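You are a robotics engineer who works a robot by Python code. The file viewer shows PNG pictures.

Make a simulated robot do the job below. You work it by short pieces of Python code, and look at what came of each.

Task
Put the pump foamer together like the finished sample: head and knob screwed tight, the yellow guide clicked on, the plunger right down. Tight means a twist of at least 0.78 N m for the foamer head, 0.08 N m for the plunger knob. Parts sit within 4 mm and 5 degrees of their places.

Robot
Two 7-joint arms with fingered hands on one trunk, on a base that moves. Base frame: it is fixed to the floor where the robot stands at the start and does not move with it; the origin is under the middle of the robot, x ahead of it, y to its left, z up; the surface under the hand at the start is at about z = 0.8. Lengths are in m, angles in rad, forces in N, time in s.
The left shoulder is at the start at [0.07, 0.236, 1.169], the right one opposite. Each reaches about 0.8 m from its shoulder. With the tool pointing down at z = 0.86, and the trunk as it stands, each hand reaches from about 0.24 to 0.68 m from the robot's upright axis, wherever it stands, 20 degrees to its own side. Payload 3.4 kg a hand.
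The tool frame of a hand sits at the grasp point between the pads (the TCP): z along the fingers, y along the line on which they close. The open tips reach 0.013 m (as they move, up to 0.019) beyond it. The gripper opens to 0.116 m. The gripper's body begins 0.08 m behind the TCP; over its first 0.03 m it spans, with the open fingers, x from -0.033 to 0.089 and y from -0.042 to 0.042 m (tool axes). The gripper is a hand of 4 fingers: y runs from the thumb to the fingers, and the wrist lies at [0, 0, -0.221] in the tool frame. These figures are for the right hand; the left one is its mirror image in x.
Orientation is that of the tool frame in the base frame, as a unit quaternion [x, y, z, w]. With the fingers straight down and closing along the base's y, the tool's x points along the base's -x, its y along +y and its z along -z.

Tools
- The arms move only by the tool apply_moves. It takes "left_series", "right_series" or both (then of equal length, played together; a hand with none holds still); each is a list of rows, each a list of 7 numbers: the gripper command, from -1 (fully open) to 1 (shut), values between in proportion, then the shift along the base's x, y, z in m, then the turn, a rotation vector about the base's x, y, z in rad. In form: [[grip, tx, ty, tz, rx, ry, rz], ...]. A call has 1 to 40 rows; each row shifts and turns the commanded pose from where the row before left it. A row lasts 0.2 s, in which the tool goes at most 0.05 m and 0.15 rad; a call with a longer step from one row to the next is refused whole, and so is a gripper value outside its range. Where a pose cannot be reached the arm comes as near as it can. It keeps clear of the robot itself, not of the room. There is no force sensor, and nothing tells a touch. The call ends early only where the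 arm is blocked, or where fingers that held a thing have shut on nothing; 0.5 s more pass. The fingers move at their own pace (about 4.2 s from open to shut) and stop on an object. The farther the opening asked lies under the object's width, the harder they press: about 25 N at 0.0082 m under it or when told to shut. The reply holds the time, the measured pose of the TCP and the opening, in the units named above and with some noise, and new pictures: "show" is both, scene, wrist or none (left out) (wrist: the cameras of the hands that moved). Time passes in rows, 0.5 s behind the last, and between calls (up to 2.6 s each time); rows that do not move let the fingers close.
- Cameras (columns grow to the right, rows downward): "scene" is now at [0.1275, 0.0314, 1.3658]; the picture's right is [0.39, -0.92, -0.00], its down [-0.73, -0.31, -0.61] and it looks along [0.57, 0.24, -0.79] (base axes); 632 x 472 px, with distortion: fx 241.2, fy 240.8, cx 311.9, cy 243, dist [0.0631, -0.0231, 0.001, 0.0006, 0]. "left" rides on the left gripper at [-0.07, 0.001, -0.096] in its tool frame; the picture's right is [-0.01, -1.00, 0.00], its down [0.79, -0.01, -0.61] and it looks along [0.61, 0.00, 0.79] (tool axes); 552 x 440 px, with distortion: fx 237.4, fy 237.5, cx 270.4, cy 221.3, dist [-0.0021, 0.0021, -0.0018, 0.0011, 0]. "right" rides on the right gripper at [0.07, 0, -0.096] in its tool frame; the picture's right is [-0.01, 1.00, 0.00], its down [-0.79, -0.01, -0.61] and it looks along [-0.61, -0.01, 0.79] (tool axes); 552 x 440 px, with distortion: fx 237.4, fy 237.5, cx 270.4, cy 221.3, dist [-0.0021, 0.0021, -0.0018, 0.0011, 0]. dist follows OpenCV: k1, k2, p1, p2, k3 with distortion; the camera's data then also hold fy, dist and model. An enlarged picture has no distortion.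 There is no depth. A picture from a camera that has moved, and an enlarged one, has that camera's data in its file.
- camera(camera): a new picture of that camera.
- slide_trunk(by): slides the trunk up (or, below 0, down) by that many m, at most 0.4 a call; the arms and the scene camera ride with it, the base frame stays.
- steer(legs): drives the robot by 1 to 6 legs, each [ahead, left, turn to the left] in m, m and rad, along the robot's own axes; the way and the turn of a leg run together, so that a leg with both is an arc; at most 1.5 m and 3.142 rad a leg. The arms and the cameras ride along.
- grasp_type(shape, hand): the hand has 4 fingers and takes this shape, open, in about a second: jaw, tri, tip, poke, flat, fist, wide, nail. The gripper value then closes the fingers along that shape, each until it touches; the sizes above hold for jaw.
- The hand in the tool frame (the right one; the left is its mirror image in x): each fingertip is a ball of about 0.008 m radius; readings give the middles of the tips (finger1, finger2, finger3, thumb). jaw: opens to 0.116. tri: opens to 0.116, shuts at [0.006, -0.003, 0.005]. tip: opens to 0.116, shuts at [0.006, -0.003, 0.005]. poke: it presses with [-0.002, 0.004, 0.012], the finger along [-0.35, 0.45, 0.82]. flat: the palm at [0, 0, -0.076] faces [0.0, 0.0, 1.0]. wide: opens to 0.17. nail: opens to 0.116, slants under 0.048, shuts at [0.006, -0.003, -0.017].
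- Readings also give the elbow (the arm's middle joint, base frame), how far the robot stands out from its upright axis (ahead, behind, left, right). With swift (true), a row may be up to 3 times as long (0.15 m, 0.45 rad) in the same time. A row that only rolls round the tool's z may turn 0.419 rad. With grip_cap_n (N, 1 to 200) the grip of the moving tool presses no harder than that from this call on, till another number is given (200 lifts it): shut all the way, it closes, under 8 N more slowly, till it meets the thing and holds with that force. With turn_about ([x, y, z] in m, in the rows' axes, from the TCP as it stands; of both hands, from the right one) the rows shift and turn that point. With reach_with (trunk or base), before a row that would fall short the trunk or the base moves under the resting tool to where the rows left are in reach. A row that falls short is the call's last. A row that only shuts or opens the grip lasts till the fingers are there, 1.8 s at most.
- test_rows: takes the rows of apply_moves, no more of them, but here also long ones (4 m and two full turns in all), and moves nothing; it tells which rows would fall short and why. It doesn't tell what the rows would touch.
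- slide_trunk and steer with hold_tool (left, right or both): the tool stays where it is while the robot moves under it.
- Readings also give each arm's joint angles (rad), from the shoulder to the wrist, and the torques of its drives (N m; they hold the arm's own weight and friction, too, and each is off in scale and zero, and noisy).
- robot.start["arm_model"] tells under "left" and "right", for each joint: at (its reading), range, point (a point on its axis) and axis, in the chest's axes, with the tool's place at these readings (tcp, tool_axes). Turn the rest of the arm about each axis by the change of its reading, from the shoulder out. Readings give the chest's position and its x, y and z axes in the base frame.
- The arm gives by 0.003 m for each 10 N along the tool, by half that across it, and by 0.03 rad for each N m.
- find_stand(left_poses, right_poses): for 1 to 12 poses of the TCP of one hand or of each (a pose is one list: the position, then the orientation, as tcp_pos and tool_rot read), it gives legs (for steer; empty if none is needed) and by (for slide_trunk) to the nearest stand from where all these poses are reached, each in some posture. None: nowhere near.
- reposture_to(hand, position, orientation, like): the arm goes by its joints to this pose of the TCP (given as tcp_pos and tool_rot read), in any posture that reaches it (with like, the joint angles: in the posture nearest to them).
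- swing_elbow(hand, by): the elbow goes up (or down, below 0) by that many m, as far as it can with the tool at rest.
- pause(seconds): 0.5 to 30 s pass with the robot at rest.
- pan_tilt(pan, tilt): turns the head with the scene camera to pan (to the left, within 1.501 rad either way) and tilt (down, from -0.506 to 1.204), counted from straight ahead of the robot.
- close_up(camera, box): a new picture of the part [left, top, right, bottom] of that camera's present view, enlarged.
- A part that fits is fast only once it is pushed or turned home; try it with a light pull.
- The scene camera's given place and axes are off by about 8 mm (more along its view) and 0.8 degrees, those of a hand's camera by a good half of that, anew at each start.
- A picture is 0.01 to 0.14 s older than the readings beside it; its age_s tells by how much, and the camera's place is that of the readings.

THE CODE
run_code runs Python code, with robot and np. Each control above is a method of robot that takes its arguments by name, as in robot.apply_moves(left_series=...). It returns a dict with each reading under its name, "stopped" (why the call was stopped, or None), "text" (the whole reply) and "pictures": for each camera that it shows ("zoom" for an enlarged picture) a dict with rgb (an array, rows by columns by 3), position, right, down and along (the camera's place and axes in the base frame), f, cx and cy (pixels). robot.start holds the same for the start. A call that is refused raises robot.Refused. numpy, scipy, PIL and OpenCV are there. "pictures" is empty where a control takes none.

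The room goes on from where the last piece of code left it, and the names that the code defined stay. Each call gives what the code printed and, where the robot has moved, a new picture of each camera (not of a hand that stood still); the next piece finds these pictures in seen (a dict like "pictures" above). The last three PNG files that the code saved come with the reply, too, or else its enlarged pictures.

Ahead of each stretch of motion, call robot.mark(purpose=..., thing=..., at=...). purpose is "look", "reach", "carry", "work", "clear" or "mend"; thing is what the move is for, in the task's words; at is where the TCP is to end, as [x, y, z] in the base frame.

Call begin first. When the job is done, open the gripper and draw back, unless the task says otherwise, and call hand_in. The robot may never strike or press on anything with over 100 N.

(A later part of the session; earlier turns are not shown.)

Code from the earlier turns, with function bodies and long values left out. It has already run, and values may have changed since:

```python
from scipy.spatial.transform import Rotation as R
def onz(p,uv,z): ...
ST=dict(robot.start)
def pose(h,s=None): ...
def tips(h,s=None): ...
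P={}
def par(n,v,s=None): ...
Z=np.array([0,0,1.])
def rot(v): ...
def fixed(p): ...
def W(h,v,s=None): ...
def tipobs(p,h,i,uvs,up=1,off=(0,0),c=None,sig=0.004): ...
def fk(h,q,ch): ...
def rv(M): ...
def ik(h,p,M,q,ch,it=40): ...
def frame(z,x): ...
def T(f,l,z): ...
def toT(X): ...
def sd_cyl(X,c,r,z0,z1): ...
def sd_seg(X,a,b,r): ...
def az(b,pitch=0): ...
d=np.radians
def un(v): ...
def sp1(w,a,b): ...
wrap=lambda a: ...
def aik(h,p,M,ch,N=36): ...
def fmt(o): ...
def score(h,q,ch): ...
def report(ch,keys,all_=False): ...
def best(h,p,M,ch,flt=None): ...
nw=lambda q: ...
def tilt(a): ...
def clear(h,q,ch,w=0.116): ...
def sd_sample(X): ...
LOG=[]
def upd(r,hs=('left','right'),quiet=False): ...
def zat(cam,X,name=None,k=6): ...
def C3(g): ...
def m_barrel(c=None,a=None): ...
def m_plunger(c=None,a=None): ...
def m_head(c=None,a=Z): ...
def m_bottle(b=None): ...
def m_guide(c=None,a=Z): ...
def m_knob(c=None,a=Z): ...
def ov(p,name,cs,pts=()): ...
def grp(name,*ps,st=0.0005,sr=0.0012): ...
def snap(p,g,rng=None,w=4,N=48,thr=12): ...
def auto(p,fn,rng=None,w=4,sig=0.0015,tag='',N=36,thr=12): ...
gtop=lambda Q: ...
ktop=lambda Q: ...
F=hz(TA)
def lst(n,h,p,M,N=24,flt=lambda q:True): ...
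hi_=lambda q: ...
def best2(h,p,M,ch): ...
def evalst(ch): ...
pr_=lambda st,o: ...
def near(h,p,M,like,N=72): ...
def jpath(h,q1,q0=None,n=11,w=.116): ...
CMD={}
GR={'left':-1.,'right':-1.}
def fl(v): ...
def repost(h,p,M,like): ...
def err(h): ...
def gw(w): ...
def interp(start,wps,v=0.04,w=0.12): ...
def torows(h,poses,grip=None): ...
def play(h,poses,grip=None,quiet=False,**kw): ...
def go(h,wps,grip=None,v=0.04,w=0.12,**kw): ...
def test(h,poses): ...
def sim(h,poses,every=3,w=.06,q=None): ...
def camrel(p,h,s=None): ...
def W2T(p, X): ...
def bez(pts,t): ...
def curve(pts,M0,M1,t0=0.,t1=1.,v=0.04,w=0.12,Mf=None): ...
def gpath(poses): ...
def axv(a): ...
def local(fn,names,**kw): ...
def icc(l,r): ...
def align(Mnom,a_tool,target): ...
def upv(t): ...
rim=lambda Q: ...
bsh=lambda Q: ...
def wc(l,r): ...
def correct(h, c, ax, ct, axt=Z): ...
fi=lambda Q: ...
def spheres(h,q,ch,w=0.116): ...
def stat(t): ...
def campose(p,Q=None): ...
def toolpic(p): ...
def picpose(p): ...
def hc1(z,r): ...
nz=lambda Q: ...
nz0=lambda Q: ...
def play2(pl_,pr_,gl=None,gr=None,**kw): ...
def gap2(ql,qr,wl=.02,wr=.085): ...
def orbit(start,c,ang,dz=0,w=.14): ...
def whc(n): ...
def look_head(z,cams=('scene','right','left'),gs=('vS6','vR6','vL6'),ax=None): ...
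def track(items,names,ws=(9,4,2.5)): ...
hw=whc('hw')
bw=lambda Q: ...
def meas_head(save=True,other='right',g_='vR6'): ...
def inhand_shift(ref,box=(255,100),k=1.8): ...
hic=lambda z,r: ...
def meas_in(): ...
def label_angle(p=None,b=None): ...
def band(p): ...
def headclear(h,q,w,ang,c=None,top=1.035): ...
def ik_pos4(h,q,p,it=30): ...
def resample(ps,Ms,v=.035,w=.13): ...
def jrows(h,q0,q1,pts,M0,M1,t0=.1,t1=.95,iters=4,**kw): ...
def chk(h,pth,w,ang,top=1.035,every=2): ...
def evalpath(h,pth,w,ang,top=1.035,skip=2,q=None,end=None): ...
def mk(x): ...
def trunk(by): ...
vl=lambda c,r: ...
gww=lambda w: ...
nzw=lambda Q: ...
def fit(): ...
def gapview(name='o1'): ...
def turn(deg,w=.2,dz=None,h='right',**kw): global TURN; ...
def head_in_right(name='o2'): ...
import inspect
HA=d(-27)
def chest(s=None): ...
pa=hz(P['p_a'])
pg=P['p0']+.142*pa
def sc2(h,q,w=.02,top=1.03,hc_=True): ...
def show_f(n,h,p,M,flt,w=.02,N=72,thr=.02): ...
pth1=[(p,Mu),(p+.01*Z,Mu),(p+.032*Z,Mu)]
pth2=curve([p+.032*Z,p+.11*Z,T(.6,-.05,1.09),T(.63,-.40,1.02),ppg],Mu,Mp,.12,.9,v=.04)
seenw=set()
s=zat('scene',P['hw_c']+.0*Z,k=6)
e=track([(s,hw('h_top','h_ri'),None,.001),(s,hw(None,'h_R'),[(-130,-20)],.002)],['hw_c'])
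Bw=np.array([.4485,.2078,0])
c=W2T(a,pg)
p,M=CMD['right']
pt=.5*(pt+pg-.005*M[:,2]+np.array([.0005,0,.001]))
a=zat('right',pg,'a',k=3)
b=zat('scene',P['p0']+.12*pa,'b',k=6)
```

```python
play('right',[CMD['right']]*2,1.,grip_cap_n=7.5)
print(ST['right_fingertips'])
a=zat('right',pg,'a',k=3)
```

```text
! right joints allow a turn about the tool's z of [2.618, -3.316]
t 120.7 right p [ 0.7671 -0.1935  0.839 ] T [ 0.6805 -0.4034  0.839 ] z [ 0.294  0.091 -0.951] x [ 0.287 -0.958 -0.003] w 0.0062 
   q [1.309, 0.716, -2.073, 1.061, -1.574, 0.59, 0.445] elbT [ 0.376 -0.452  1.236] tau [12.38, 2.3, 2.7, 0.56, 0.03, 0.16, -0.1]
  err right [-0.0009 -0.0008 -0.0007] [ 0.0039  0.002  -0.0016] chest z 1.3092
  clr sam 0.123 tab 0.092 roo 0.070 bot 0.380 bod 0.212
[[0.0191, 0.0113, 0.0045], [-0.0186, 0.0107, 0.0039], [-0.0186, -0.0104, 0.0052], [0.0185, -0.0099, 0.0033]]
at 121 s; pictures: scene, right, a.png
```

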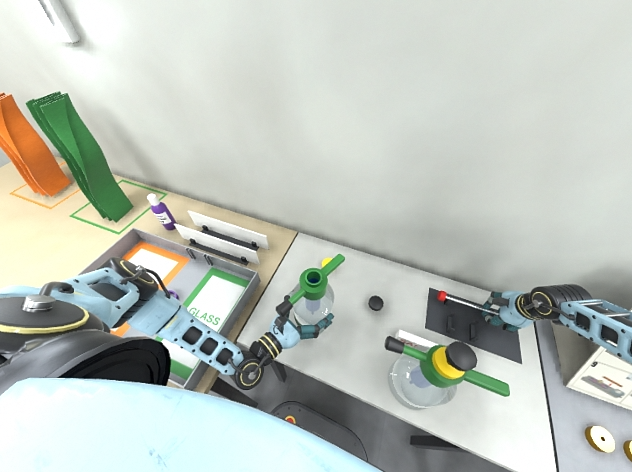

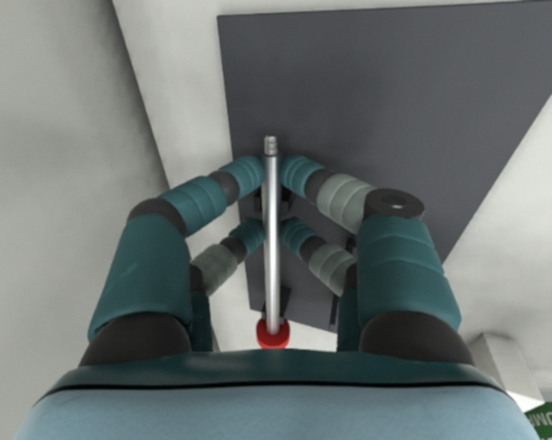

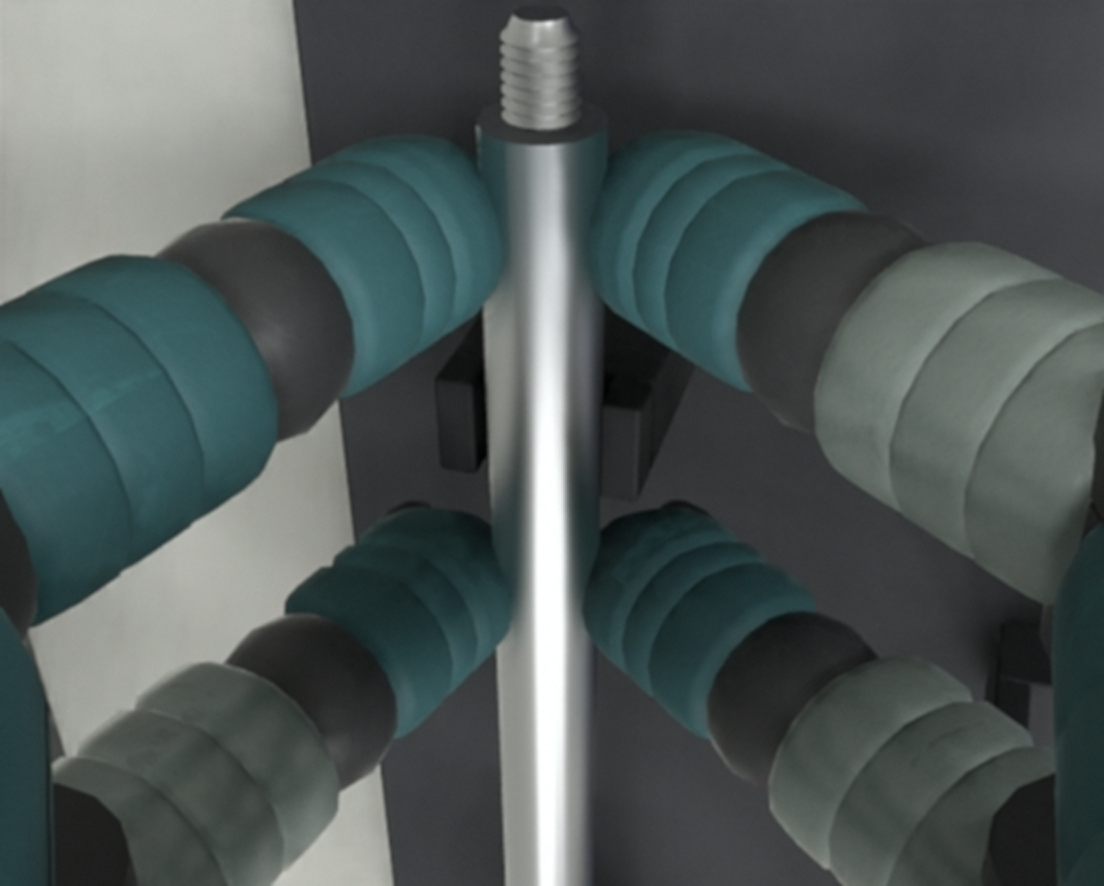

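```python
h='right';p,M=CMD[h];q0=np.array(ST[h+'_joint angles'])
lift=[(p+z*Z,M) for z in(.005,.014,.03)]
qa=q0
for pp,MM in lift: qa,_=ik(h,pp,MM,qa,chest())
Mi=frame(az(d(40)),Z);pi_=Bw+1.19*Z-.004*Mi[:,2]
q1=near(h,pi_,Mi,np.array([2.1,-.15,-2.3,2.28,-.12,-1.55,-2.2]));print(qa,q1,np.linalg.norm(rv(Mi@M.T)))
def plclear(pth):
    m=[]
    for p,M in pth:
        X=np.array([p+M@[x,0,.004] for x in np.linspace(-.137,.03,9)]);r=np.r_[.017,np.full(8,.005)];Y=toT(X)
        m.append((np.minimum.reduce([sd_sample(X),.79-Y[:,0],Y[:,2]-.8])-r).min())
    return np.array(m)
def rotlen(pth): return sum(np.linalg.norm(rv(b[1]@a[1].T)) for a,b in zip(pth[:-1],pth[1:]))
pts=[lift[-1][0],T(.68,-.40,1.05),T(.64,-.30,1.22),T(.56,-.05,1.24),pi_]
pth=jrows(h,qa,q1,pts,M,Mi,.03,.95);print(len(pth),rotlen(pth),np.round(plclear(pth),3))
q=qa
for k,(pp,MM) in enumerate(pth):
    q,e=ik(h,pp,MM,q,chest());print(k,np.round(toT(pp),3),np.round(toT(pp-.14*MM[:,0]),3),np.round(q,2),fmt(clear(h,q,chest(),.01)))
print('geodesic');pg_=curve(pts,M,Mi,.05,.9);print(len(pg_));sim(h,pg_,2,.01,qa)
```

```text
[ 1.3911  0.7681 -2.0828  1.1554 -1.6001  0.6481  0.4772] [ 2.1399 -0.1478 -2.2879  2.3114 -0.0597 -1.5545 -2.1942] 2.325246648806667
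30 3.371298476980894 [0.07  0.094 0.098 0.097 0.096 0.096 0.096 0.097 0.099 0.102 0.105 0.109 0.114 0.117 0.12  0.124 0.127 0.132 0.139 0.148 0.159 0.162 0.164 0.166 0.169 0.171
 0.169 0.167 0.172 0.178]
0 [ 0.681 -0.402  0.887] [ 0.68  -0.262  0.891] [ 1.43  0.82 -2.08  1.23 -1.61  0.64  0.48] sam 0.151 tab 0.139 roo 0.067 bot 0.385 bod 0.227
1 [ 0.681 -0.4    0.909] [ 0.668 -0.261  0.914] [ 1.48  0.92 -2.09  1.36 -1.69  0.57  0.47] sam 0.155 tab 0.158 roo 0.064 bot 0.386 bod 0.237
2 [ 0.68  -0.398  0.927] [ 0.655 -0.26   0.931] [ 1.51  1.   -2.1   1.47 -1.79  0.49  0.47] sam 0.154 tab 0.172 roo 0.063 bot 0.386 bod 0.245
3 [ 0.678 -0.395  0.945] [ 0.643 -0.259  0.945] [ 1.54  1.08 -2.11  1.56 -1.91  0.41  0.48] sam 0.150 tab 0.185 roo 0.063 bot 0.386 bod 0.251
4 [ 0.677 -0.391  0.963] [ 0.631 -0.259  0.957] [ 1.54  1.15 -2.1   1.64 -2.06  0.34  0.5 ] sam 0.145 tab 0.196 roo 0.065 bot 0.386 bod 0.257
5 [ 0.675 -0.386  0.98 ] [ 0.621 -0.258  0.966] [ 1.52  1.21 -2.07  1.71 -2.24  0.27  0.55] sam 0.140 tab 0.207 roo 0.068 bot 0.386 bod 0.262
6 [ 0.673 -0.38   0.996] [ 0.611 -0.257  0.974] [ 1.46  1.27 -1.99  1.76 -2.44  0.21  0.62] sam 0.136 tab 0.216 roo 0.072 bot 0.385 bod 0.264
7 [ 0.67  -0.374  1.013] [ 0.603 -0.255  0.981] [ 1.31  1.33 -1.83  1.8  -2.7   0.16  0.73] sam 0.131 tab 0.225 roo 0.077 bot 0.384 bod 0.262
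8 [ 0.668 -0.367  1.029] [ 0.597 -0.253  0.987] [ 0.91  1.36 -1.4   1.83 -2.83  0.11  0.7 ] sam 0.127 tab 0.233 roo 0.084 bot 0.383 bod 0.259
9 [ 0.664 -0.358  1.044] [ 0.592 -0.25   0.993] [ 0.44  1.34 -0.89  1.85 -2.83  0.05  0.53] sam 0.123 tab 0.239 roo 0.092 bot 0.381 bod 0.255
10 [ 0.661 -0.349  1.06 ] [ 0.589 -0.245  0.999] [ 0.17  1.29 -0.6   1.86 -2.83 -0.03  0.38] sam 0.119 tab 0.245 roo 0.102 bot 0.379 bod 0.250
11 [ 0.657 -0.339  1.075] [ 0.587 -0.241  1.003] [ 0.06  1.24 -0.47  1.87 -2.83 -0.1   0.25] sam 0.115 tab 0.248 roo 0.104 bot 0.376 bod 0.247
12 [ 0.653 -0.327  1.089] [ 0.586 -0.235  1.008] [ 0.    1.2  -0.4   1.87 -2.83 -0.18  0.13] sam 0.112 tab 0.252 roo 0.106 bot 0.371 bod 0.243
13 [ 0.648 -0.315  1.104] [ 0.587 -0.229  1.012] [-0.01  1.17 -0.38  1.87 -2.83 -0.26  0.01] sam 0.108 tab 0.256 roo 0.109 bot 0.366 bod 0.240
14 [ 0.643 -0.301  1.117] [ 0.588 -0.222  1.015] [ 0.    1.16 -0.39  1.88 -2.83 -0.32 -0.1 ] sam 0.104 tab 0.260 roo 0.112 bot 0.361 bod 0.237
15 [ 0.638 -0.285  1.131] [ 0.591 -0.214  1.02 ] [ 0.03  1.15 -0.42  1.88 -2.83 -0.38 -0.21] sam 0.101 tab 0.265 roo 0.117 bot 0.354 bod 0.234
16 [ 0.631 -0.268  1.144] [ 0.594 -0.204  1.025] [ 0.07  1.14 -0.46  1.89 -2.83 -0.44 -0.31] sam 0.097 tab 0.267 roo 0.123 bot 0.347 bod 0.231
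17 [ 0.624 -0.248  1.157] [ 0.598 -0.191  1.032] [ 0.14  1.13 -0.52  1.89 -2.83 -0.49 -0.42] sam 0.093 tab 0.269 roo 0.132 bot 0.337 bod 0.227
18 [ 0.615 -0.224  1.171] [ 0.6   -0.172  1.041] [ 0.21  1.12 -0.6   1.9  -2.83 -0.53 -0.52] sam 0.089 tab 0.272 roo 0.145 bot 0.325 bod 0.222
19 [ 0.604 -0.195  1.184] [ 0.601 -0.149  1.052] [ 0.31  1.1  -0.69  1.93 -2.83 -0.55 -0.63] sam 0.086 tab 0.278 roo 0.159 bot 0.306 bod 0.214
20 [ 0.592 -0.164  1.194] [ 0.6   -0.123  1.061] [ 0.39  1.08 -0.78  1.96 -2.83 -0.53 -0.73] sam 0.079 tab 0.285 roo 0.173 bot 0.285 bod 0.204
21 [ 0.58  -0.133  1.202] [ 0.598 -0.098  1.068] [ 0.45  1.05 -0.85  2.01 -2.83 -0.47 -0.83] sam 0.065 tab 0.294 roo 0.182 bot 0.264 bod 0.191
22 [ 0.567 -0.101  1.208] [ 0.593 -0.073  1.073] [ 0.49  1.   -0.89  2.07 -2.83 -0.38 -0.94] sam 0.049 tab 0.303 roo 0.193 bot 0.242 bod 0.175
23 [ 0.554 -0.069  1.21 ] [ 0.585 -0.047  1.076] [ 0.48  0.94 -0.9   2.14 -2.83 -0.24 -1.05] sam 0.037 tab 0.294 roo 0.206 bot 0.220 bod 0.153
24 [ 0.54  -0.037  1.211] [ 0.575 -0.023  1.076] [ 0.42  0.83 -0.87  2.21 -2.83 -0.06 -1.19] sam 0.035 tab 0.273 roo 0.222 bot 0.199 bod 0.125
25 [ 0.526 -0.006  1.209] [ 0.565 -0.004  1.074] [ 0.3   0.66 -0.82  2.28 -2.83  0.17 -1.42] sam 0.035 tab 0.245 roo 0.237 bot 0.180 bod 0.086
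26 [0.512 0.023 1.204] [0.545 0.017 1.068] [ 0.03  0.33 -0.73  2.33 -2.83  0.42 -1.78] sam 0.047 tab 0.220 roo 0.252 bot 0.163 bod 0.021
27 [0.503 0.039 1.2  ] [0.523 0.034 1.062] [-0.26 -0.04 -0.68  2.35 -2.83  0.57 -2.15] sam 0.089 tab 0.262 roo 0.262 bot 0.155 bod -0.027
28 [0.494 0.055 1.195] [0.5   0.055 1.055] [-0.56 -0.35 -0.73  2.34 -2.83  0.63 -2.47] sam 0.125 tab 0.318 roo 0.273 bot 0.150 bod -0.056
29 [0.486 0.069 1.19 ] [0.486 0.069 1.05 ] [-0.65 -0.37 -0.77  2.31 -2.83  0.56 -2.52] sam 0.135 tab 0.316 roo 0.284 bot 0.141 bod -0.056
geodesic
24
0  [ 0.681 -0.402  0.89 ] [ 1.44  0.8  -2.09  1.22 -1.62  0.68  0.5 ] elb [ 0.37 -0.47  1.27] sam 0.153 tab 0.143 roo 0.070 bot 0.383 bod 0.225
2  [ 0.676 -0.39   0.966] [ 1.66  0.95 -2.14  1.55 -1.84  0.76  0.64] elb [ 0.34 -0.5   1.31] sam 0.177 tab 0.216 roo 0.083 bot 0.378 bod 0.241
4  [ 0.668 -0.367  1.028] [ 1.81  1.06 -2.16  1.82 -2.1   0.83  0.72] elb [ 0.32 -0.52  1.33] sam 0.166 tab 0.270 roo 0.096 bot 0.367 bod 0.246
6  [ 0.657 -0.339  1.074] [ 1.89  1.14 -2.16  2.03 -2.32  0.88  0.75] elb [ 0.3  -0.53  1.34] sam 0.140 tab 0.307 roo 0.105 bot 0.353 bod 0.224
8  [ 0.646 -0.307  1.111] [ 1.93  1.18 -2.16  2.2  -2.53  0.93  0.75] elb [ 0.29 -0.53  1.34] sam 0.119 tab 0.328 roo 0.118 bot 0.335 bod 0.197
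10  [ 0.633 -0.273  1.141] [ 1.94  1.19 -2.16  2.33 -2.73  0.96  0.75] elb [ 0.28 -0.53  1.34] sam 0.103 tab 0.341 roo 0.132 bot 0.318 bod 0.170
12 E [ 0.618 -0.232  1.166] [ 0.79  1.16 -0.95  2.42 -2.83  1.08  0.23] elb [ 0.27 -0.53  1.23] sam 0.099 tab 0.356 roo 0.148 bot 0.304 bod 0.142
13 E [ 0.611 -0.212  1.176] [ 0.32  0.96 -0.44  2.45 -2.83  1.13 -0.12] elb [ 0.24 -0.5   1.16] sam 0.099 tab 0.294 roo 0.155 bot 0.313 bod 0.135
14 E [ 0.601 -0.189  1.186] [ 0.12  0.76 -0.29  2.48 -2.83  1.02 -0.47] elb [ 0.21 -0.47  1.11] sam 0.087 tab 0.250 roo 0.166 bot 0.297 bod 0.116
15 E [ 0.593 -0.166  1.194] [-0.13 -0.04 -0.14  2.48 -2.83  1.03 -1.38] elb [ 0.16 -0.27  1.03] sam 0.074 tab 0.231 roo 0.173 bot 0.270 bod 0.011
16 E [ 0.583 -0.141  1.201] [-0.21 -0.37 -0.16  2.48 -2.83  1.05 -1.81] elb [ 0.14 -0.18  1.06] sam 0.077 tab 0.258 roo 0.178 bot 0.255 bod -0.034
17 E [ 0.572 -0.113  1.206] [-0.27 -0.37 -0.25  2.48 -2.83  0.99 -1.91] elb [ 0.13 -0.18  1.06] sam 0.082 tab 0.269 roo 0.188 bot 0.238 bod -0.042
18 E [ 0.56  -0.083  1.21 ] [-0.33 -0.37 -0.35  2.48 -2.83  0.93 -2.03] elb [ 0.11 -0.18  1.06] sam 0.087 tab 0.282 roo 0.203 bot 0.221 bod -0.043
19 E [ 0.546 -0.051  1.211] [-0.39 -0.37 -0.45  2.48 -2.83  0.88 -2.15] elb [ 0.1  -0.17  1.07] sam 0.095 tab 0.297 roo 0.222 bot 0.207 bod -0.045
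20 E [ 0.53  -0.015  1.209] [-0.44 -0.37 -0.55  2.45 -2.83  0.82 -2.28] elb [ 0.08 -0.17  1.07] sam 0.104 tab 0.308 roo 0.238 bot 0.188 bod -0.047
21 E [0.514 0.019 1.205] [-0.5  -0.37 -0.64  2.4  -2.83  0.75 -2.39] elb [ 0.07 -0.17  1.08] sam 0.112 tab 0.315 roo 0.255 bot 0.170 bod -0.059
22 E [0.496 0.053 1.196] [-0.6  -0.37 -0.73  2.34 -2.83  0.63 -2.47] elb [ 0.05 -0.17  1.09] sam 0.124 tab 0.321 roo 0.273 bot 0.149 bod -0.058
23 E [0.486 0.069 1.19 ] [-0.64 -0.37 -0.77  2.31 -2.83  0.56 -2.52] elb [ 0.04 -0.17  1.1 ] sam 0.135 tab 0.316 roo 0.284 bot 0.141 bod -0.056
at 121 s; pictures: none, as the robot has not moved
```

```python
def jp(h,q0,q1,n=15):
    a=fk(h,q0,chest())[0];b=fk(h,q1,chest())[0]
    for t in np.linspace(0,1,n):
        q=q0+t*(q1-q0);p,M,pts,_=fk(h,q,chest())
        print(round(t,2),np.round(toT(p),3),np.round(toT(p-.14*M[:,0]),3),'elb',np.round(toT(pts[3]),2),fmt(clear(h,q,chest(),.01)),'pl %.3f dev %.3f'%(plclear([(p,M)])[0],np.linalg.norm(np.cross(p-a,un(b-a)))))
jp(h,qa,q1)
print([ (L['time_s'],L['text'][:150]) for L in LOG if 'joints' in L['text'][:200] or 'posture' in L['text'][:300]][:5])
```

```text
0.0 [ 0.682 -0.403  0.87 ] [ 0.681 -0.263  0.87 ] elb [ 0.37 -0.46  1.26] sam 0.142 tab 0.123 roo 0.069 bot 0.382 bod 0.220 pl 0.049 dev 0.000
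0.07 [ 0.708 -0.305  0.899] [ 0.671 -0.171  0.913] elb [ 0.39 -0.45  1.27] sam 0.140 tab 0.146 roo 0.049 bot 0.317 bod 0.215 pl 0.067 dev 0.065
0.14 [ 0.72  -0.213  0.938] [ 0.651 -0.093  0.957] elb [ 0.4  -0.43  1.28] sam 0.127 tab 0.175 roo 0.040 bot 0.262 bod 0.209 pl 0.048 dev 0.112
0.21 [ 0.718 -0.131  0.981] [ 0.624 -0.029  0.997] elb [ 0.41 -0.42  1.29] sam 0.114 tab 0.206 roo 0.040 bot 0.220 bod 0.204 pl 0.045 dev 0.141
0.29 [ 0.706 -0.061  1.027] [0.595 0.025 1.032] elb [ 0.42 -0.4   1.3 ] sam 0.106 tab 0.239 roo 0.053 bot 0.182 bod 0.198 pl 0.054 dev 0.156
0.36 [ 0.685 -0.003  1.07 ] [0.566 0.069 1.06 ] elb [ 0.42 -0.39  1.32] sam 0.104 tab 0.269 roo 0.072 bot 0.154 bod 0.191 pl 0.072 dev 0.159
0.43 [0.66  0.043 1.109] [0.538 0.106 1.082] elb [ 0.43 -0.37  1.33] sam 0.105 tab 0.296 roo 0.095 bot 0.140 bod 0.184 pl 0.097 dev 0.152
0.5 [0.633 0.077 1.142] [0.514 0.136 1.097] elb [ 0.43 -0.35  1.34] sam 0.110 tab 0.318 roo 0.124 bot 0.138 bod 0.176 pl 0.125 dev 0.140
0.57 [0.606 0.102 1.167] [0.494 0.159 1.104] elb [ 0.43 -0.34  1.36] sam 0.116 tab 0.335 roo 0.153 bot 0.143 bod 0.168 pl 0.154 dev 0.123
0.64 [0.579 0.116 1.184] [0.479 0.173 1.104] elb [ 0.43 -0.32  1.37] sam 0.123 tab 0.341 roo 0.179 bot 0.148 bod 0.157 pl 0.182 dev 0.105
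0.71 [0.555 0.122 1.194] [0.47  0.178 1.098] elb [ 0.43 -0.3   1.39] sam 0.129 tab 0.343 roo 0.204 bot 0.150 bod 0.144 pl 0.209 dev 0.085
0.79 [0.534 0.12  1.197] [0.466 0.171 1.086] elb [ 0.43 -0.28  1.4 ] sam 0.135 tab 0.340 roo 0.227 bot 0.147 bod 0.117 pl 0.234 dev 0.064
0.86 [0.515 0.111 1.196] [0.468 0.151 1.071] elb [ 0.42 -0.26  1.41] sam 0.140 tab 0.334 roo 0.247 bot 0.143 bod 0.087 pl 0.255 dev 0.044
0.93 [0.499 0.093 1.193] [0.475 0.117 1.057] elb [ 0.41 -0.25  1.43] sam 0.143 tab 0.328 roo 0.266 bot 0.142 bod 0.059 pl 0.221 dev 0.023
1.0 [0.486 0.069 1.19 ] [0.486 0.069 1.05 ] elb [ 0.4  -0.23  1.44] sam 0.145 tab 0.323 roo 0.283 bot 0.146 bod 0.033 pl 0.178 dev 0.000
[]
at 121 s; pictures: none, as the robot has not moved
```

```python
def sd_foam(X,top=1.03):
    c=Bw
    return np.minimum.reduce([sd_cyl(X,c,.056,.8,.935),sd_cyl(X,c,.034,.8,1.014),sd_cyl(X,c,.02,.8,1.026),sd_seg(X,c+1.003*Z+.1*az(HA),c+1.003*Z-.096*az(HA),.013)])
def plf(p,M):
    X=np.array([p+M@[x,0,.004] for x in np.linspace(-.137,.03,9)]);return (sd_foam(X)-np.r_[.016,np.full(8,.005)]).min()
p,M=CMD[h]
lift=[(p+z*Z,M) for z in(.004,.012,.028)]+[(p+z*Z-f_*F,M) for z,f_ in((.055,.002),(.09,.007),(.125,.015),(.145,.02))]
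qa=q0
for pp,MM in lift: qa,_=ik(h,pp,MM,qa,chest())
Mi=frame(az(d(43)),Z);pi_=Bw+1.192*Z-.004*Mi[:,2]
q1=near(h,pi_,Mi,np.array([2.05,-.08,-2.3,2.28,-.2,-1.5,-2.25]));print(qa,q1)
jp(h,qa,q1);print([round(plf(*fk(h,qa+t*(q1-qa),chest())[:2]),3) for t in np.linspace(0,1,21)])
sim(h,interp((pi_,Mi),[(pi_-.135*Z,Mi)],.015),1,.01,q1)
```

```text
[ 1.6916  0.9986 -2.09    1.5303 -1.6672  0.884   0.5712] [ 2.0826 -0.0493 -2.2879  2.3237 -0.1728 -1.4891 -2.2661]
0.0 [ 0.662 -0.403  0.985] [ 0.661 -0.263  0.985] elb [ 0.33 -0.51  1.32] sam 0.176 tab 0.238 roo 0.070 bot 0.399 bod 0.245 pl 0.111 dev 0.000
0.07 [ 0.678 -0.314  1.002] [ 0.637 -0.181  1.014] elb [ 0.35 -0.49  1.32] sam 0.174 tab 0.250 roo 0.077 bot 0.345 bod 0.238 pl 0.096 dev 0.048
0.14 [ 0.682 -0.231  1.026] [ 0.606 -0.114  1.042] elb [ 0.36 -0.48  1.33] sam 0.155 tab 0.266 roo 0.077 bot 0.298 bod 0.231 pl 0.085 dev 0.082
0.21 [ 0.675 -0.154  1.054] [ 0.573 -0.059  1.066] elb [ 0.37 -0.46  1.34] sam 0.147 tab 0.284 roo 0.083 bot 0.254 bod 0.223 pl 0.087 dev 0.101
0.29 [ 0.659 -0.088  1.084] [ 0.54  -0.014  1.085] elb [ 0.39 -0.45  1.35] sam 0.138 tab 0.302 roo 0.090 bot 0.220 bod 0.215 pl 0.099 dev 0.110
0.36 [ 0.639 -0.032  1.114] [0.512 0.025 1.1  ] elb [ 0.4  -0.43  1.35] sam 0.130 tab 0.320 roo 0.104 bot 0.195 bod 0.204 pl 0.118 dev 0.109
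0.43 [0.616 0.013 1.141] [0.487 0.059 1.109] elb [ 0.4  -0.41  1.36] sam 0.125 tab 0.336 roo 0.125 bot 0.179 bod 0.192 pl 0.140 dev 0.102
0.5 [0.592 0.049 1.165] [0.468 0.088 1.115] elb [ 0.41 -0.4   1.37] sam 0.122 tab 0.349 roo 0.150 bot 0.171 bod 0.179 pl 0.164 dev 0.093
0.57 [0.571 0.074 1.183] [0.455 0.113 1.115] elb [ 0.42 -0.38  1.38] sam 0.121 tab 0.356 roo 0.178 bot 0.167 bod 0.166 pl 0.188 dev 0.081
0.64 [0.551 0.091 1.196] [0.447 0.132 1.111] elb [ 0.42 -0.36  1.39] sam 0.121 tab 0.356 roo 0.207 bot 0.165 bod 0.152 pl 0.210 dev 0.069
0.71 [0.534 0.101 1.203] [0.446 0.142 1.102] elb [ 0.42 -0.34  1.4 ] sam 0.123 tab 0.354 roo 0.225 bot 0.162 bod 0.140 pl 0.230 dev 0.056
0.79 [0.519 0.103 1.205] [0.45  0.143 1.09 ] elb [ 0.42 -0.32  1.41] sam 0.126 tab 0.348 roo 0.241 bot 0.157 bod 0.118 pl 0.249 dev 0.043
0.86 [0.507 0.098 1.202] [0.46  0.132 1.075] elb [ 0.42 -0.3   1.41] sam 0.129 tab 0.340 roo 0.255 bot 0.152 bod 0.091 pl 0.236 dev 0.029
0.93 [0.496 0.087 1.197] [0.472 0.107 1.061] elb [ 0.42 -0.28  1.42] sam 0.133 tab 0.332 roo 0.269 bot 0.148 bod 0.065 pl 0.212 dev 0.015
1.0 [0.486 0.069 1.192] [0.486 0.069 1.052] elb [ 0.41 -0.26  1.43] sam 0.137 tab 0.325 roo 0.282 bot 0.148 bod 0.041 pl 0.178 dev 0.000
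[np.float64(0.276), np.float64(0.214), np.float64(0.159), np.float64(0.114), np.float64(0.082), np.float64(0.066), np.float64(0.066), np.float64(0.064), np.float64(0.063), np.float64(0.069), np.float64(0.073), np.float64(0.078), np.float64(0.083), np.float64(0.086), np.float64(0.084), np.float64(0.079), np.float64(0.07), np.float64(0.057), np.float64(0.038), np.float64(0.02), np.float64(0.013)]
0  [0.486 0.069 1.177] [ 2.04 -0.08 -2.32  2.3  -0.2  -1.52 -2.25] elb [ 0.42 -0.25  1.41] sam 0.128 tab 0.310 roo 0.282 bot 0.135 bod 0.041
1  [0.486 0.069 1.162] [ 2.   -0.11 -2.36  2.27 -0.23 -1.54 -2.24] elb [ 0.42 -0.24  1.4 ] sam 0.118 tab 0.295 roo 0.282 bot 0.121 bod 0.041
2  [0.486 0.069 1.147] [ 1.96 -0.13 -2.39  2.24 -0.26 -1.56 -2.23] elb [ 0.42 -0.24  1.39] sam 0.109 tab 0.280 roo 0.282 bot 0.109 bod 0.041
3  [0.486 0.069 1.132] [ 1.91 -0.16 -2.42  2.2  -0.28 -1.58 -2.22] elb [ 0.43 -0.23  1.38] sam 0.100 tab 0.265 roo 0.282 bot 0.096 bod 0.041
4  [0.486 0.069 1.117] [ 1.87 -0.18 -2.46  2.17 -0.3  -1.59 -2.21] elb [ 0.43 -0.22  1.37] sam 0.091 tab 0.250 roo 0.282 bot 0.085 bod 0.044
5  [0.486 0.069 1.102] [ 1.83 -0.21 -2.49  2.13 -0.32 -1.61 -2.2 ] elb [ 0.43 -0.22  1.35] sam 0.080 tab 0.235 roo 0.277 bot 0.074 bod 0.049
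6  [0.486 0.069 1.087] [ 1.78 -0.23 -2.52  2.09 -0.34 -1.62 -2.19] elb [ 0.43 -0.21  1.34] sam 0.069 tab 0.220 roo 0.266 bot 0.065 bod 0.055
7  [0.486 0.069 1.072] [ 1.71 -0.21 -2.54  2.05 -0.39 -1.61 -2.21] elb [ 0.43 -0.22  1.32] sam 0.059 tab 0.205 roo 0.255 bot 0.058 bod 0.060
8  [0.486 0.069 1.057] [ 1.62 -0.17 -2.53  2.   -0.46 -1.59 -2.26] elb [ 0.44 -0.23  1.3 ] sam 0.051 tab 0.190 roo 0.244 bot 0.053 bod 0.066
at 121 s; pictures: none, as the robot has not moved
```

```python
robot.mark(purpose='carry',thing='plunger',at=fl(Bw+1.07*Z))
play('right',lift,1.,grip_cap_n=11)
print(ST['right_fingertips'])
a=zat('right',W('right',[-.02,0,0]),'a',k=1.8);b=zat('scene',W('right',[-.05,0,0]),'b',k=4)
mp=m_plunger(W('right',[-.143,0,.004]),pose('right')[1][:,0])
ov(a,'o1',mp);ov(b,'o2',mp)
```

```text
! right joints allow a turn about the tool's z of [2.443, -3.491]
t 122.6 right p [ 0.7478 -0.1982  0.9818] T [ 0.6607 -0.4025  0.9818] z [ 0.295  0.088 -0.951] x [ 0.286 -0.958 -0.   ] w 0.0065 
   q [1.71, 0.993, -2.122, 1.541, -1.663, 0.867, 0.586] elbT [ 0.332 -0.503  1.317] tau [12.67, -0.78, 5.84, -0.6, -0.16, -0.24, -0.08]
  err right [-0.001   0.0002 -0.0029] [ 0.0012  0.0016 -0.002 ] chest z 1.309
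  clr sam 0.174 tab 0.236 roo 0.071 bot 0.397 bod 0.244
[[0.0191, 0.0113, 0.0045], [-0.0186, 0.0107, 0.0039], [-0.0195, -0.0086, 0.0049], [0.0185, -0.0099, 0.0033]]
at 123 s; pictures: scene, right, b.png, o1.png, o2.png
```

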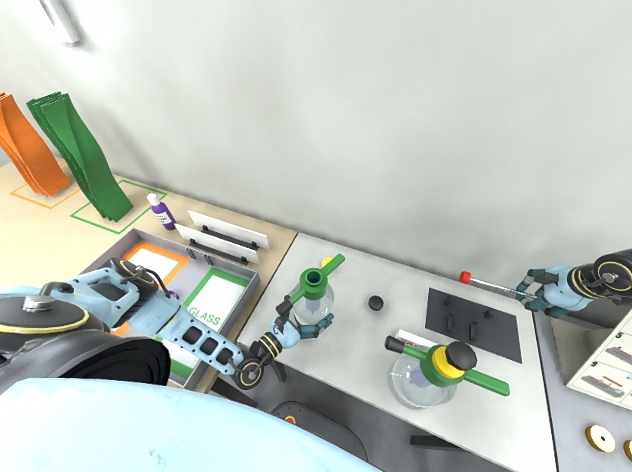

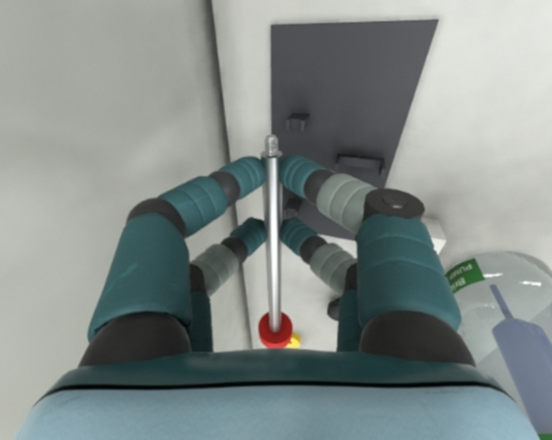

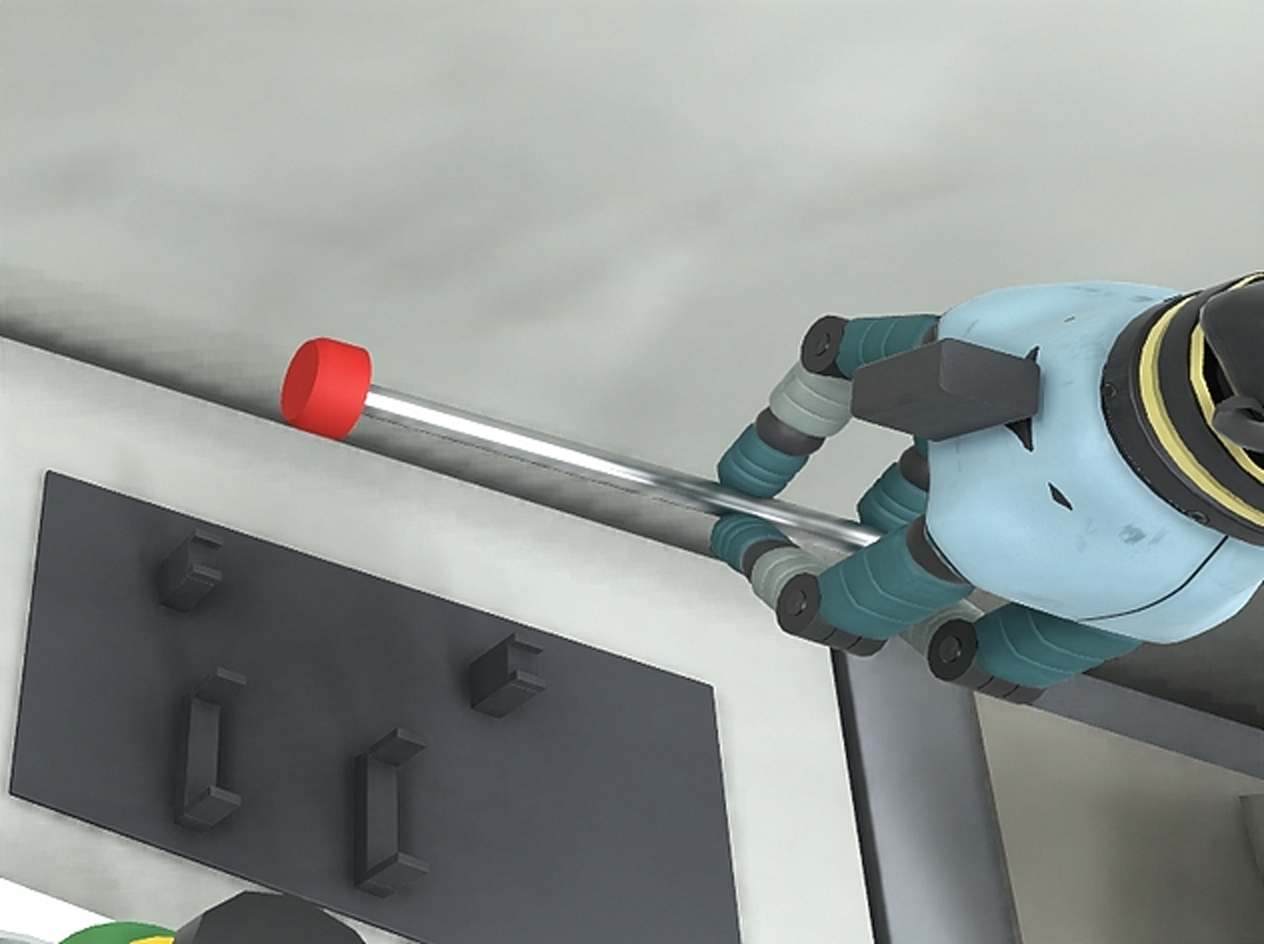

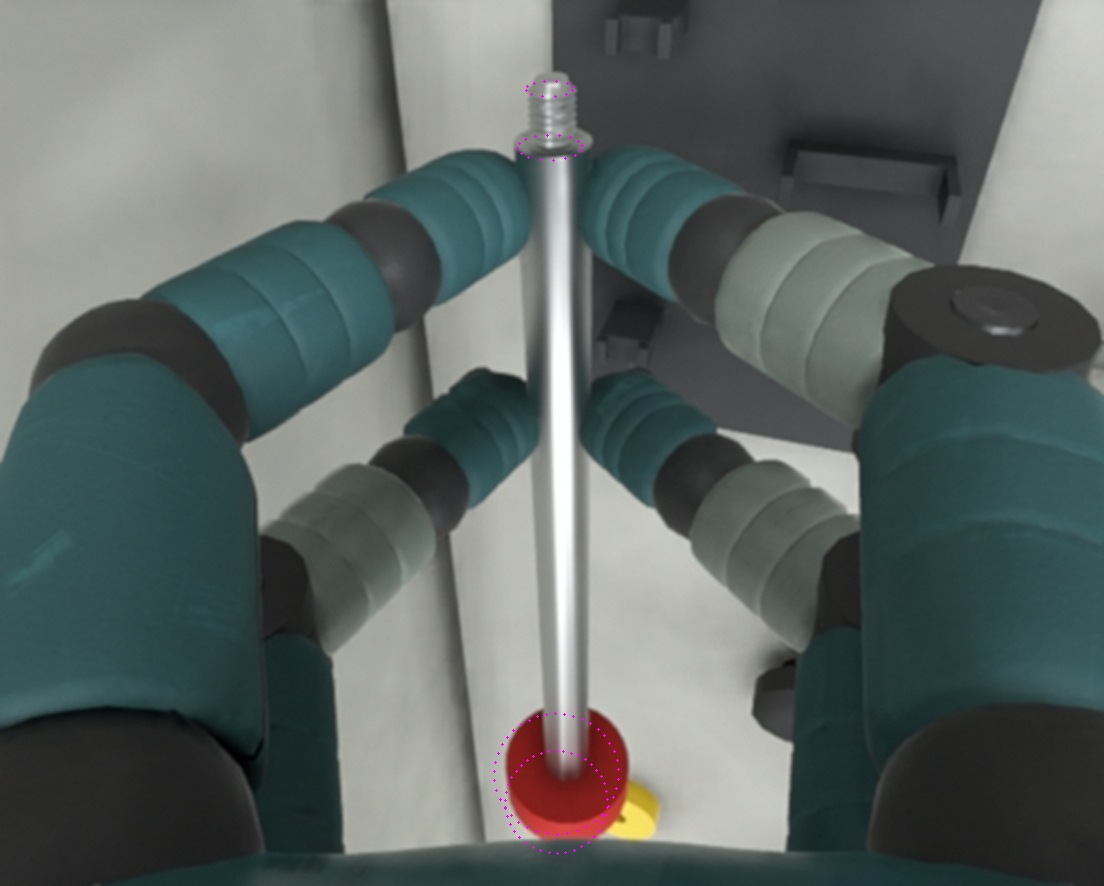

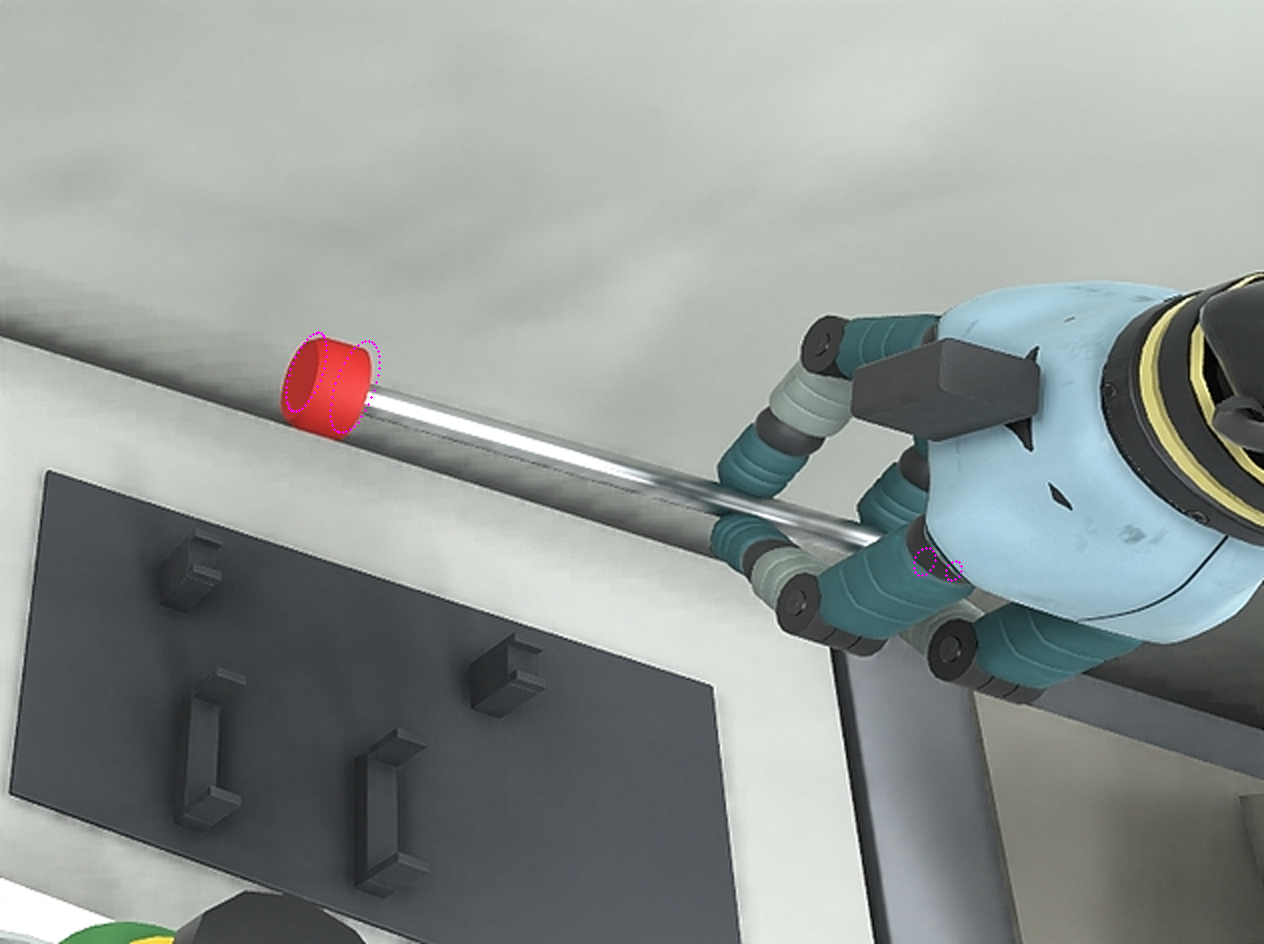

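```python
at=un(np.array([.143,-.002,-.003]));Mi2=align(Mi,at,Z);pi2=Bw+1.048*Z-Mi2@np.array([-.143,.002,.007])
repost('right',pi2,Mi2,q1)
print(ST['right_fingertips'])
a=zat('right',W('right',[-.13,0,0.005]),'a',k=5);b=zat('scene',Bw+1.09*Z,'b',k=3)
mp=m_plunger(W('right',[-.143,.002,.007]),pose('right')[1]@at)+m_head(Bw+.9728*Z)
ov(a,'o1',mp);ov(b,'o2',mp)
```

```text
Traceback (most recent call last):
  File "code92", line 2, in <module>
    repost('right',pi2,Mi2,q1)
    ~~~~~~^^^^^^^^^^^^^^^^^^^^
  File "code27", line 7, in repost
    r=upd(robot.reposture_to(hand=h,position=fl(p),orientation=fl(R.from_matrix(M).as_quat()),like=fl(q)),[h]);CMD[h]=(np.array(p),M);err(h);return r
          ~~~~~~~~~~~~~~~~~~^^^^^^^^^^^^^^^^^^^^^^^^^^^^^^^^^^^^^^^^^^^^^^^^^^^^^^^^^^^^^^^^^^^^^^^^^^^^^
Refused: it found no way there; nothing moved
at 123 s; pictures: scene
```

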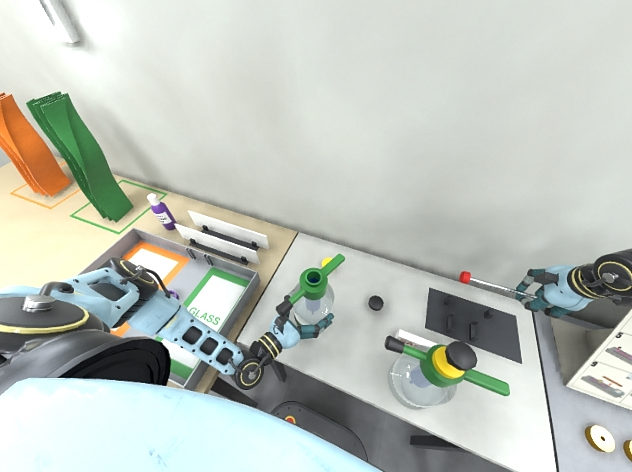

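```python
def fs(h,ps):
    r=robot.find_stand(**{h+'_poses':[fl(p)+fl(R.from_matrix(M).as_quat()) for p,M in ps]});return {k:v for k,v in r.items() if k in('legs','by')} or r['text'][:200]
for a_ in(35,43,50,55,60,70):
    M_=frame(az(d(a_)),Z)
    print(a_,[fs('right',[(Bw+z*Z-.004*M_[:,2],M_)]) for z in(1.19,1.12,1.06)])
test('right',[(pi2,Mi2)])
```

```text
35 [{'legs': [], 'by': 0.0}, {'legs': [], 'by': 0.0}, {'legs': [], 'by': 0.0}]
43 [{'legs': [], 'by': 0.0}, {'legs': [], 'by': 0.0}, {'legs': [], 'by': 0.0}]
50 [{'legs': [], 'by': 0.0}, {'legs': [], 'by': 0.0}, {'legs': [], 'by': 0.0}]
55 [{'legs': [], 'by': 0.0}, {'legs': [], 'by': 0.0}, {'legs': [], 'by': 0.0}]
60 [{'legs': [], 'by': 0.0}, {'legs': [], 'by': 0.0}, {'legs': [], 'by': 0.0}]
70 [{'legs': [], 'by': 0.0}, {'legs': [], 'by': 0.0}, {'legs': [], 'by': 0.0}]
right hand would fall short: row 1 (row 1: joint 3, 5 at its end (1 is at the shoulder); short by 0.294 m and 1.274 rad; another posture of the arm reaches the last pose; with reach_with the robot looks for a place from which the rows are in reach)
right fingertips at the last pose, as now bent (base frame): [[0.458, 0.202, 1.208], [0.457, 0.201, 1.17], [0.44, 0.212, 1.17], [0.44, 0.213, 1.208]]
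at 123 s; pictures: scene
```

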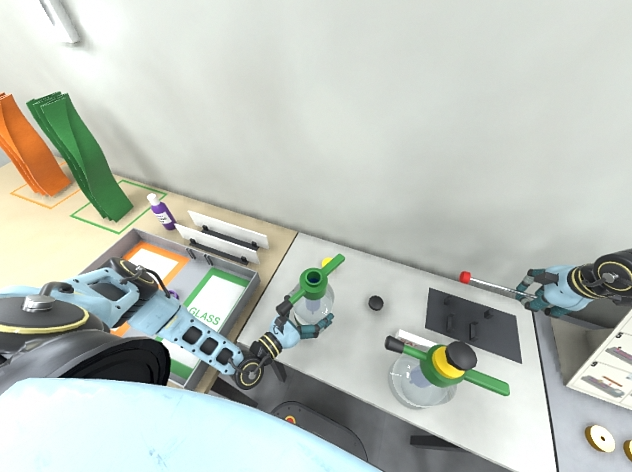

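```python
h='right';q0=np.array(ST[h+'_joint angles']);p0,M0=CMD[h]
def qpath(h,Qb,p0,M0,p1,M1,pts=None,**kw):
    ts=np.linspace(0,1,121);F_=[fk(h,bez(Qb,t),chest()) for t in ts]
    ps=[f[0] for f in F_];Ms=[R.from_matrix(f[1]).as_matrix() for f in F_]
    e0=rv(M0@Ms[0].T);e1=rv(M1@Ms[-1].T);d0=p0-ps[0];d1=p1-ps[-1]
    return resample([p+(1-t)*d0+t*d1 for p,t in zip(ps,ts)],[rot((1-t)*e0+t*e1)@M for M,t in zip(Ms,ts)],**kw)
def simfull(h,pth,q,pr=True):
    m=1
    for k,(pp,MM) in enumerate(pth):
        q,e=ik(h,pp,MM,q,chest());o=clear(h,q,chest(),.01);m=min(m,o['sample'],o['room'],o['body'])
        if pr: print(k,'E' if e>1e-3 else '',np.round(toT(pp),3),np.round(q,2),'elb',np.round(toT(fk(h,q,chest())[2][3]),2),fmt(o),'%.3f %.3f'%(plf(pp,MM),plclear([(pp,MM)])[0]))
    return m,q
pth=qpath(h,[q0,q1],p0,M0,pi2,Mi2,v=.04,w=.14);print(len(pth),rotlen(pth));simfull(h,pth,q0)
test(h,pth)
```

```text
24 3.0019739651843134
0  [ 0.666 -0.385  0.988] [ 1.71  0.98 -2.11  1.54 -1.64  0.85  0.53] elb [ 0.34 -0.5   1.32] sam 0.174 tab 0.240 roo 0.083 bot 0.388 bod 0.243 0.258 0.115
1  [ 0.673 -0.349  0.994] [ 1.69  0.95 -2.08  1.56 -1.61  0.79  0.45] elb [ 0.34 -0.5   1.32] sam 0.174 tab 0.245 roo 0.082 bot 0.366 bod 0.241 0.222 0.105
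2  [ 0.678 -0.312  1.002] [ 1.68  0.93 -2.05  1.59 -1.58  0.74  0.36] elb [ 0.35 -0.5   1.32] sam 0.174 tab 0.251 roo 0.078 bot 0.344 bod 0.238 0.188 0.097
3  [ 0.68  -0.276  1.012] [ 1.67  0.91 -2.02  1.61 -1.55  0.68  0.28] elb [ 0.35 -0.49  1.31] sam 0.164 tab 0.257 roo 0.076 bot 0.324 bod 0.236 0.155 0.090
4  [ 0.681 -0.239  1.023] [ 1.65  0.88 -1.99  1.64 -1.53  0.63  0.19] elb [ 0.36 -0.49  1.31] sam 0.156 tab 0.264 roo 0.077 bot 0.303 bod 0.234 0.126 0.087
5  [ 0.679 -0.203  1.035] [ 1.63  0.86 -1.95  1.66 -1.51  0.58  0.11] elb [ 0.36 -0.48  1.31] sam 0.150 tab 0.272 roo 0.080 bot 0.281 bod 0.232 0.101 0.086
6  [ 0.675 -0.167  1.049] [ 1.62  0.84 -1.92  1.69 -1.49  0.52  0.03] elb [ 0.37 -0.48  1.31] sam 0.147 tab 0.281 roo 0.083 bot 0.261 bod 0.229 0.081 0.087
7  [ 0.669 -0.132  1.063] [ 1.6   0.81 -1.89  1.72 -1.48  0.46 -0.05] elb [ 0.37 -0.47  1.31] sam 0.143 tab 0.290 roo 0.086 bot 0.242 bod 0.226 0.069 0.091
8  [ 0.66  -0.098  1.079] [ 1.58  0.78 -1.86  1.75 -1.49  0.4  -0.12] elb [ 0.38 -0.46  1.3 ] sam 0.139 tab 0.299 roo 0.089 bot 0.225 bod 0.220 0.066 0.098
9  [ 0.65  -0.065  1.095] [ 1.57  0.75 -1.84  1.78 -1.52  0.33 -0.16] elb [ 0.38 -0.46  1.3 ] sam 0.132 tab 0.309 roo 0.096 bot 0.209 bod 0.214 0.068 0.107
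10  [ 0.637 -0.034  1.113] [ 1.57  0.72 -1.84  1.81 -1.59  0.25 -0.16] elb [ 0.39 -0.45  1.3 ] sam 0.127 tab 0.319 roo 0.105 bot 0.195 bod 0.208 0.063 0.119
11  [ 0.623 -0.003  1.131] [ 1.56  0.68 -1.82  1.85 -1.81  0.18 -0.03] elb [ 0.39 -0.44  1.3 ] sam 0.122 tab 0.330 roo 0.118 bot 0.184 bod 0.199 0.064 0.133
12  [0.606 0.025 1.149] [ 1.44  0.66 -1.7   1.89 -2.13  0.2   0.13] elb [ 0.39 -0.44  1.28] sam 0.115 tab 0.340 roo 0.134 bot 0.176 bod 0.189 0.069 0.150
13  [0.589 0.05  1.166] [ 1.28  0.63 -1.53  1.93 -2.37  0.26  0.16] elb [ 0.39 -0.43  1.24] sam 0.102 tab 0.349 roo 0.154 bot 0.170 bod 0.175 0.073 0.168
14  [0.571 0.071 1.181] [ 1.14  0.58 -1.41  1.98 -2.58  0.32  0.16] elb [ 0.39 -0.42  1.21] sam 0.088 tab 0.346 roo 0.177 bot 0.167 bod 0.159 0.078 0.187
15  [0.554 0.086 1.192] [ 1.02  0.52 -1.33  2.03 -2.78  0.39  0.14] elb [ 0.38 -0.4   1.18] sam 0.074 tab 0.319 roo 0.187 bot 0.165 bod 0.141 0.083 0.206
16  [0.539 0.096 1.199] [ 0.8   0.44 -1.17  2.08 -2.83  0.49 -0.14] elb [ 0.36 -0.38  1.14] sam 0.044 tab 0.272 roo 0.202 bot 0.163 bod 0.114 0.083 0.223
17  [0.527 0.1   1.202] [ 0.51  0.29 -0.98  2.13 -2.83  0.61 -0.55] elb [ 0.31 -0.34  1.08] sam 0.022 tab 0.219 roo 0.232 bot 0.160 bod 0.070 0.076 0.239
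18  [0.517 0.1   1.203] [ 0.21  0.08 -0.83  2.17 -2.83  0.7  -1.03] elb [ 0.24 -0.29  1.04] sam 0.047 tab 0.199 roo 0.244 bot 0.156 bod 0.019 0.067 0.245
19  [0.508 0.097 1.201] [-0.09 -0.17 -0.73  2.21 -2.83  0.77 -1.54] elb [ 0.16 -0.22  1.04] sam 0.094 tab 0.234 roo 0.254 bot 0.153 bod -0.018 0.054 0.235
20  [0.501 0.091 1.198] [-0.36 -0.37 -0.71  2.24 -2.83  0.8  -1.99] elb [ 0.1  -0.17  1.07] sam 0.125 tab 0.294 roo 0.263 bot 0.150 bod -0.040 0.038 0.221
21 E [0.494 0.083 1.195] [-0.45 -0.37 -0.73  2.27 -2.83  0.74 -2.18] elb [ 0.08 -0.17  1.08] sam 0.127 tab 0.308 roo 0.271 bot 0.146 bod -0.053 0.022 0.204
22 E [0.489 0.074 1.192] [-0.54 -0.37 -0.74  2.31 -2.83  0.69 -2.37] elb [ 0.06 -0.17  1.09] sam 0.128 tab 0.317 roo 0.279 bot 0.144 bod -0.056 0.014 0.186
23 E [0.486 0.069 1.191] [-0.59 -0.37 -0.75  2.32 -2.83  0.66 -2.46] elb [ 0.05 -0.17  1.09] sam 0.129 tab 0.320 roo 0.283 bot 0.144 bod -0.057 0.012 0.176
right hand would fall short: row 21, 22, 23, 24 (row 21: the arm would meet the robot's body; short by 0.009 m and 0.122 rad; another posture of the arm reaches the last pose; with reach_with the robot looks for a place from which the rows are in reach)
right fingertips at the last pose, as now bent (base frame): [[0.458, 0.202, 1.208], [0.457, 0.201, 1.17], [0.44, 0.212, 1.17], [0.44, 0.213, 1.208]]
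at 123 s; pictures: scene
```

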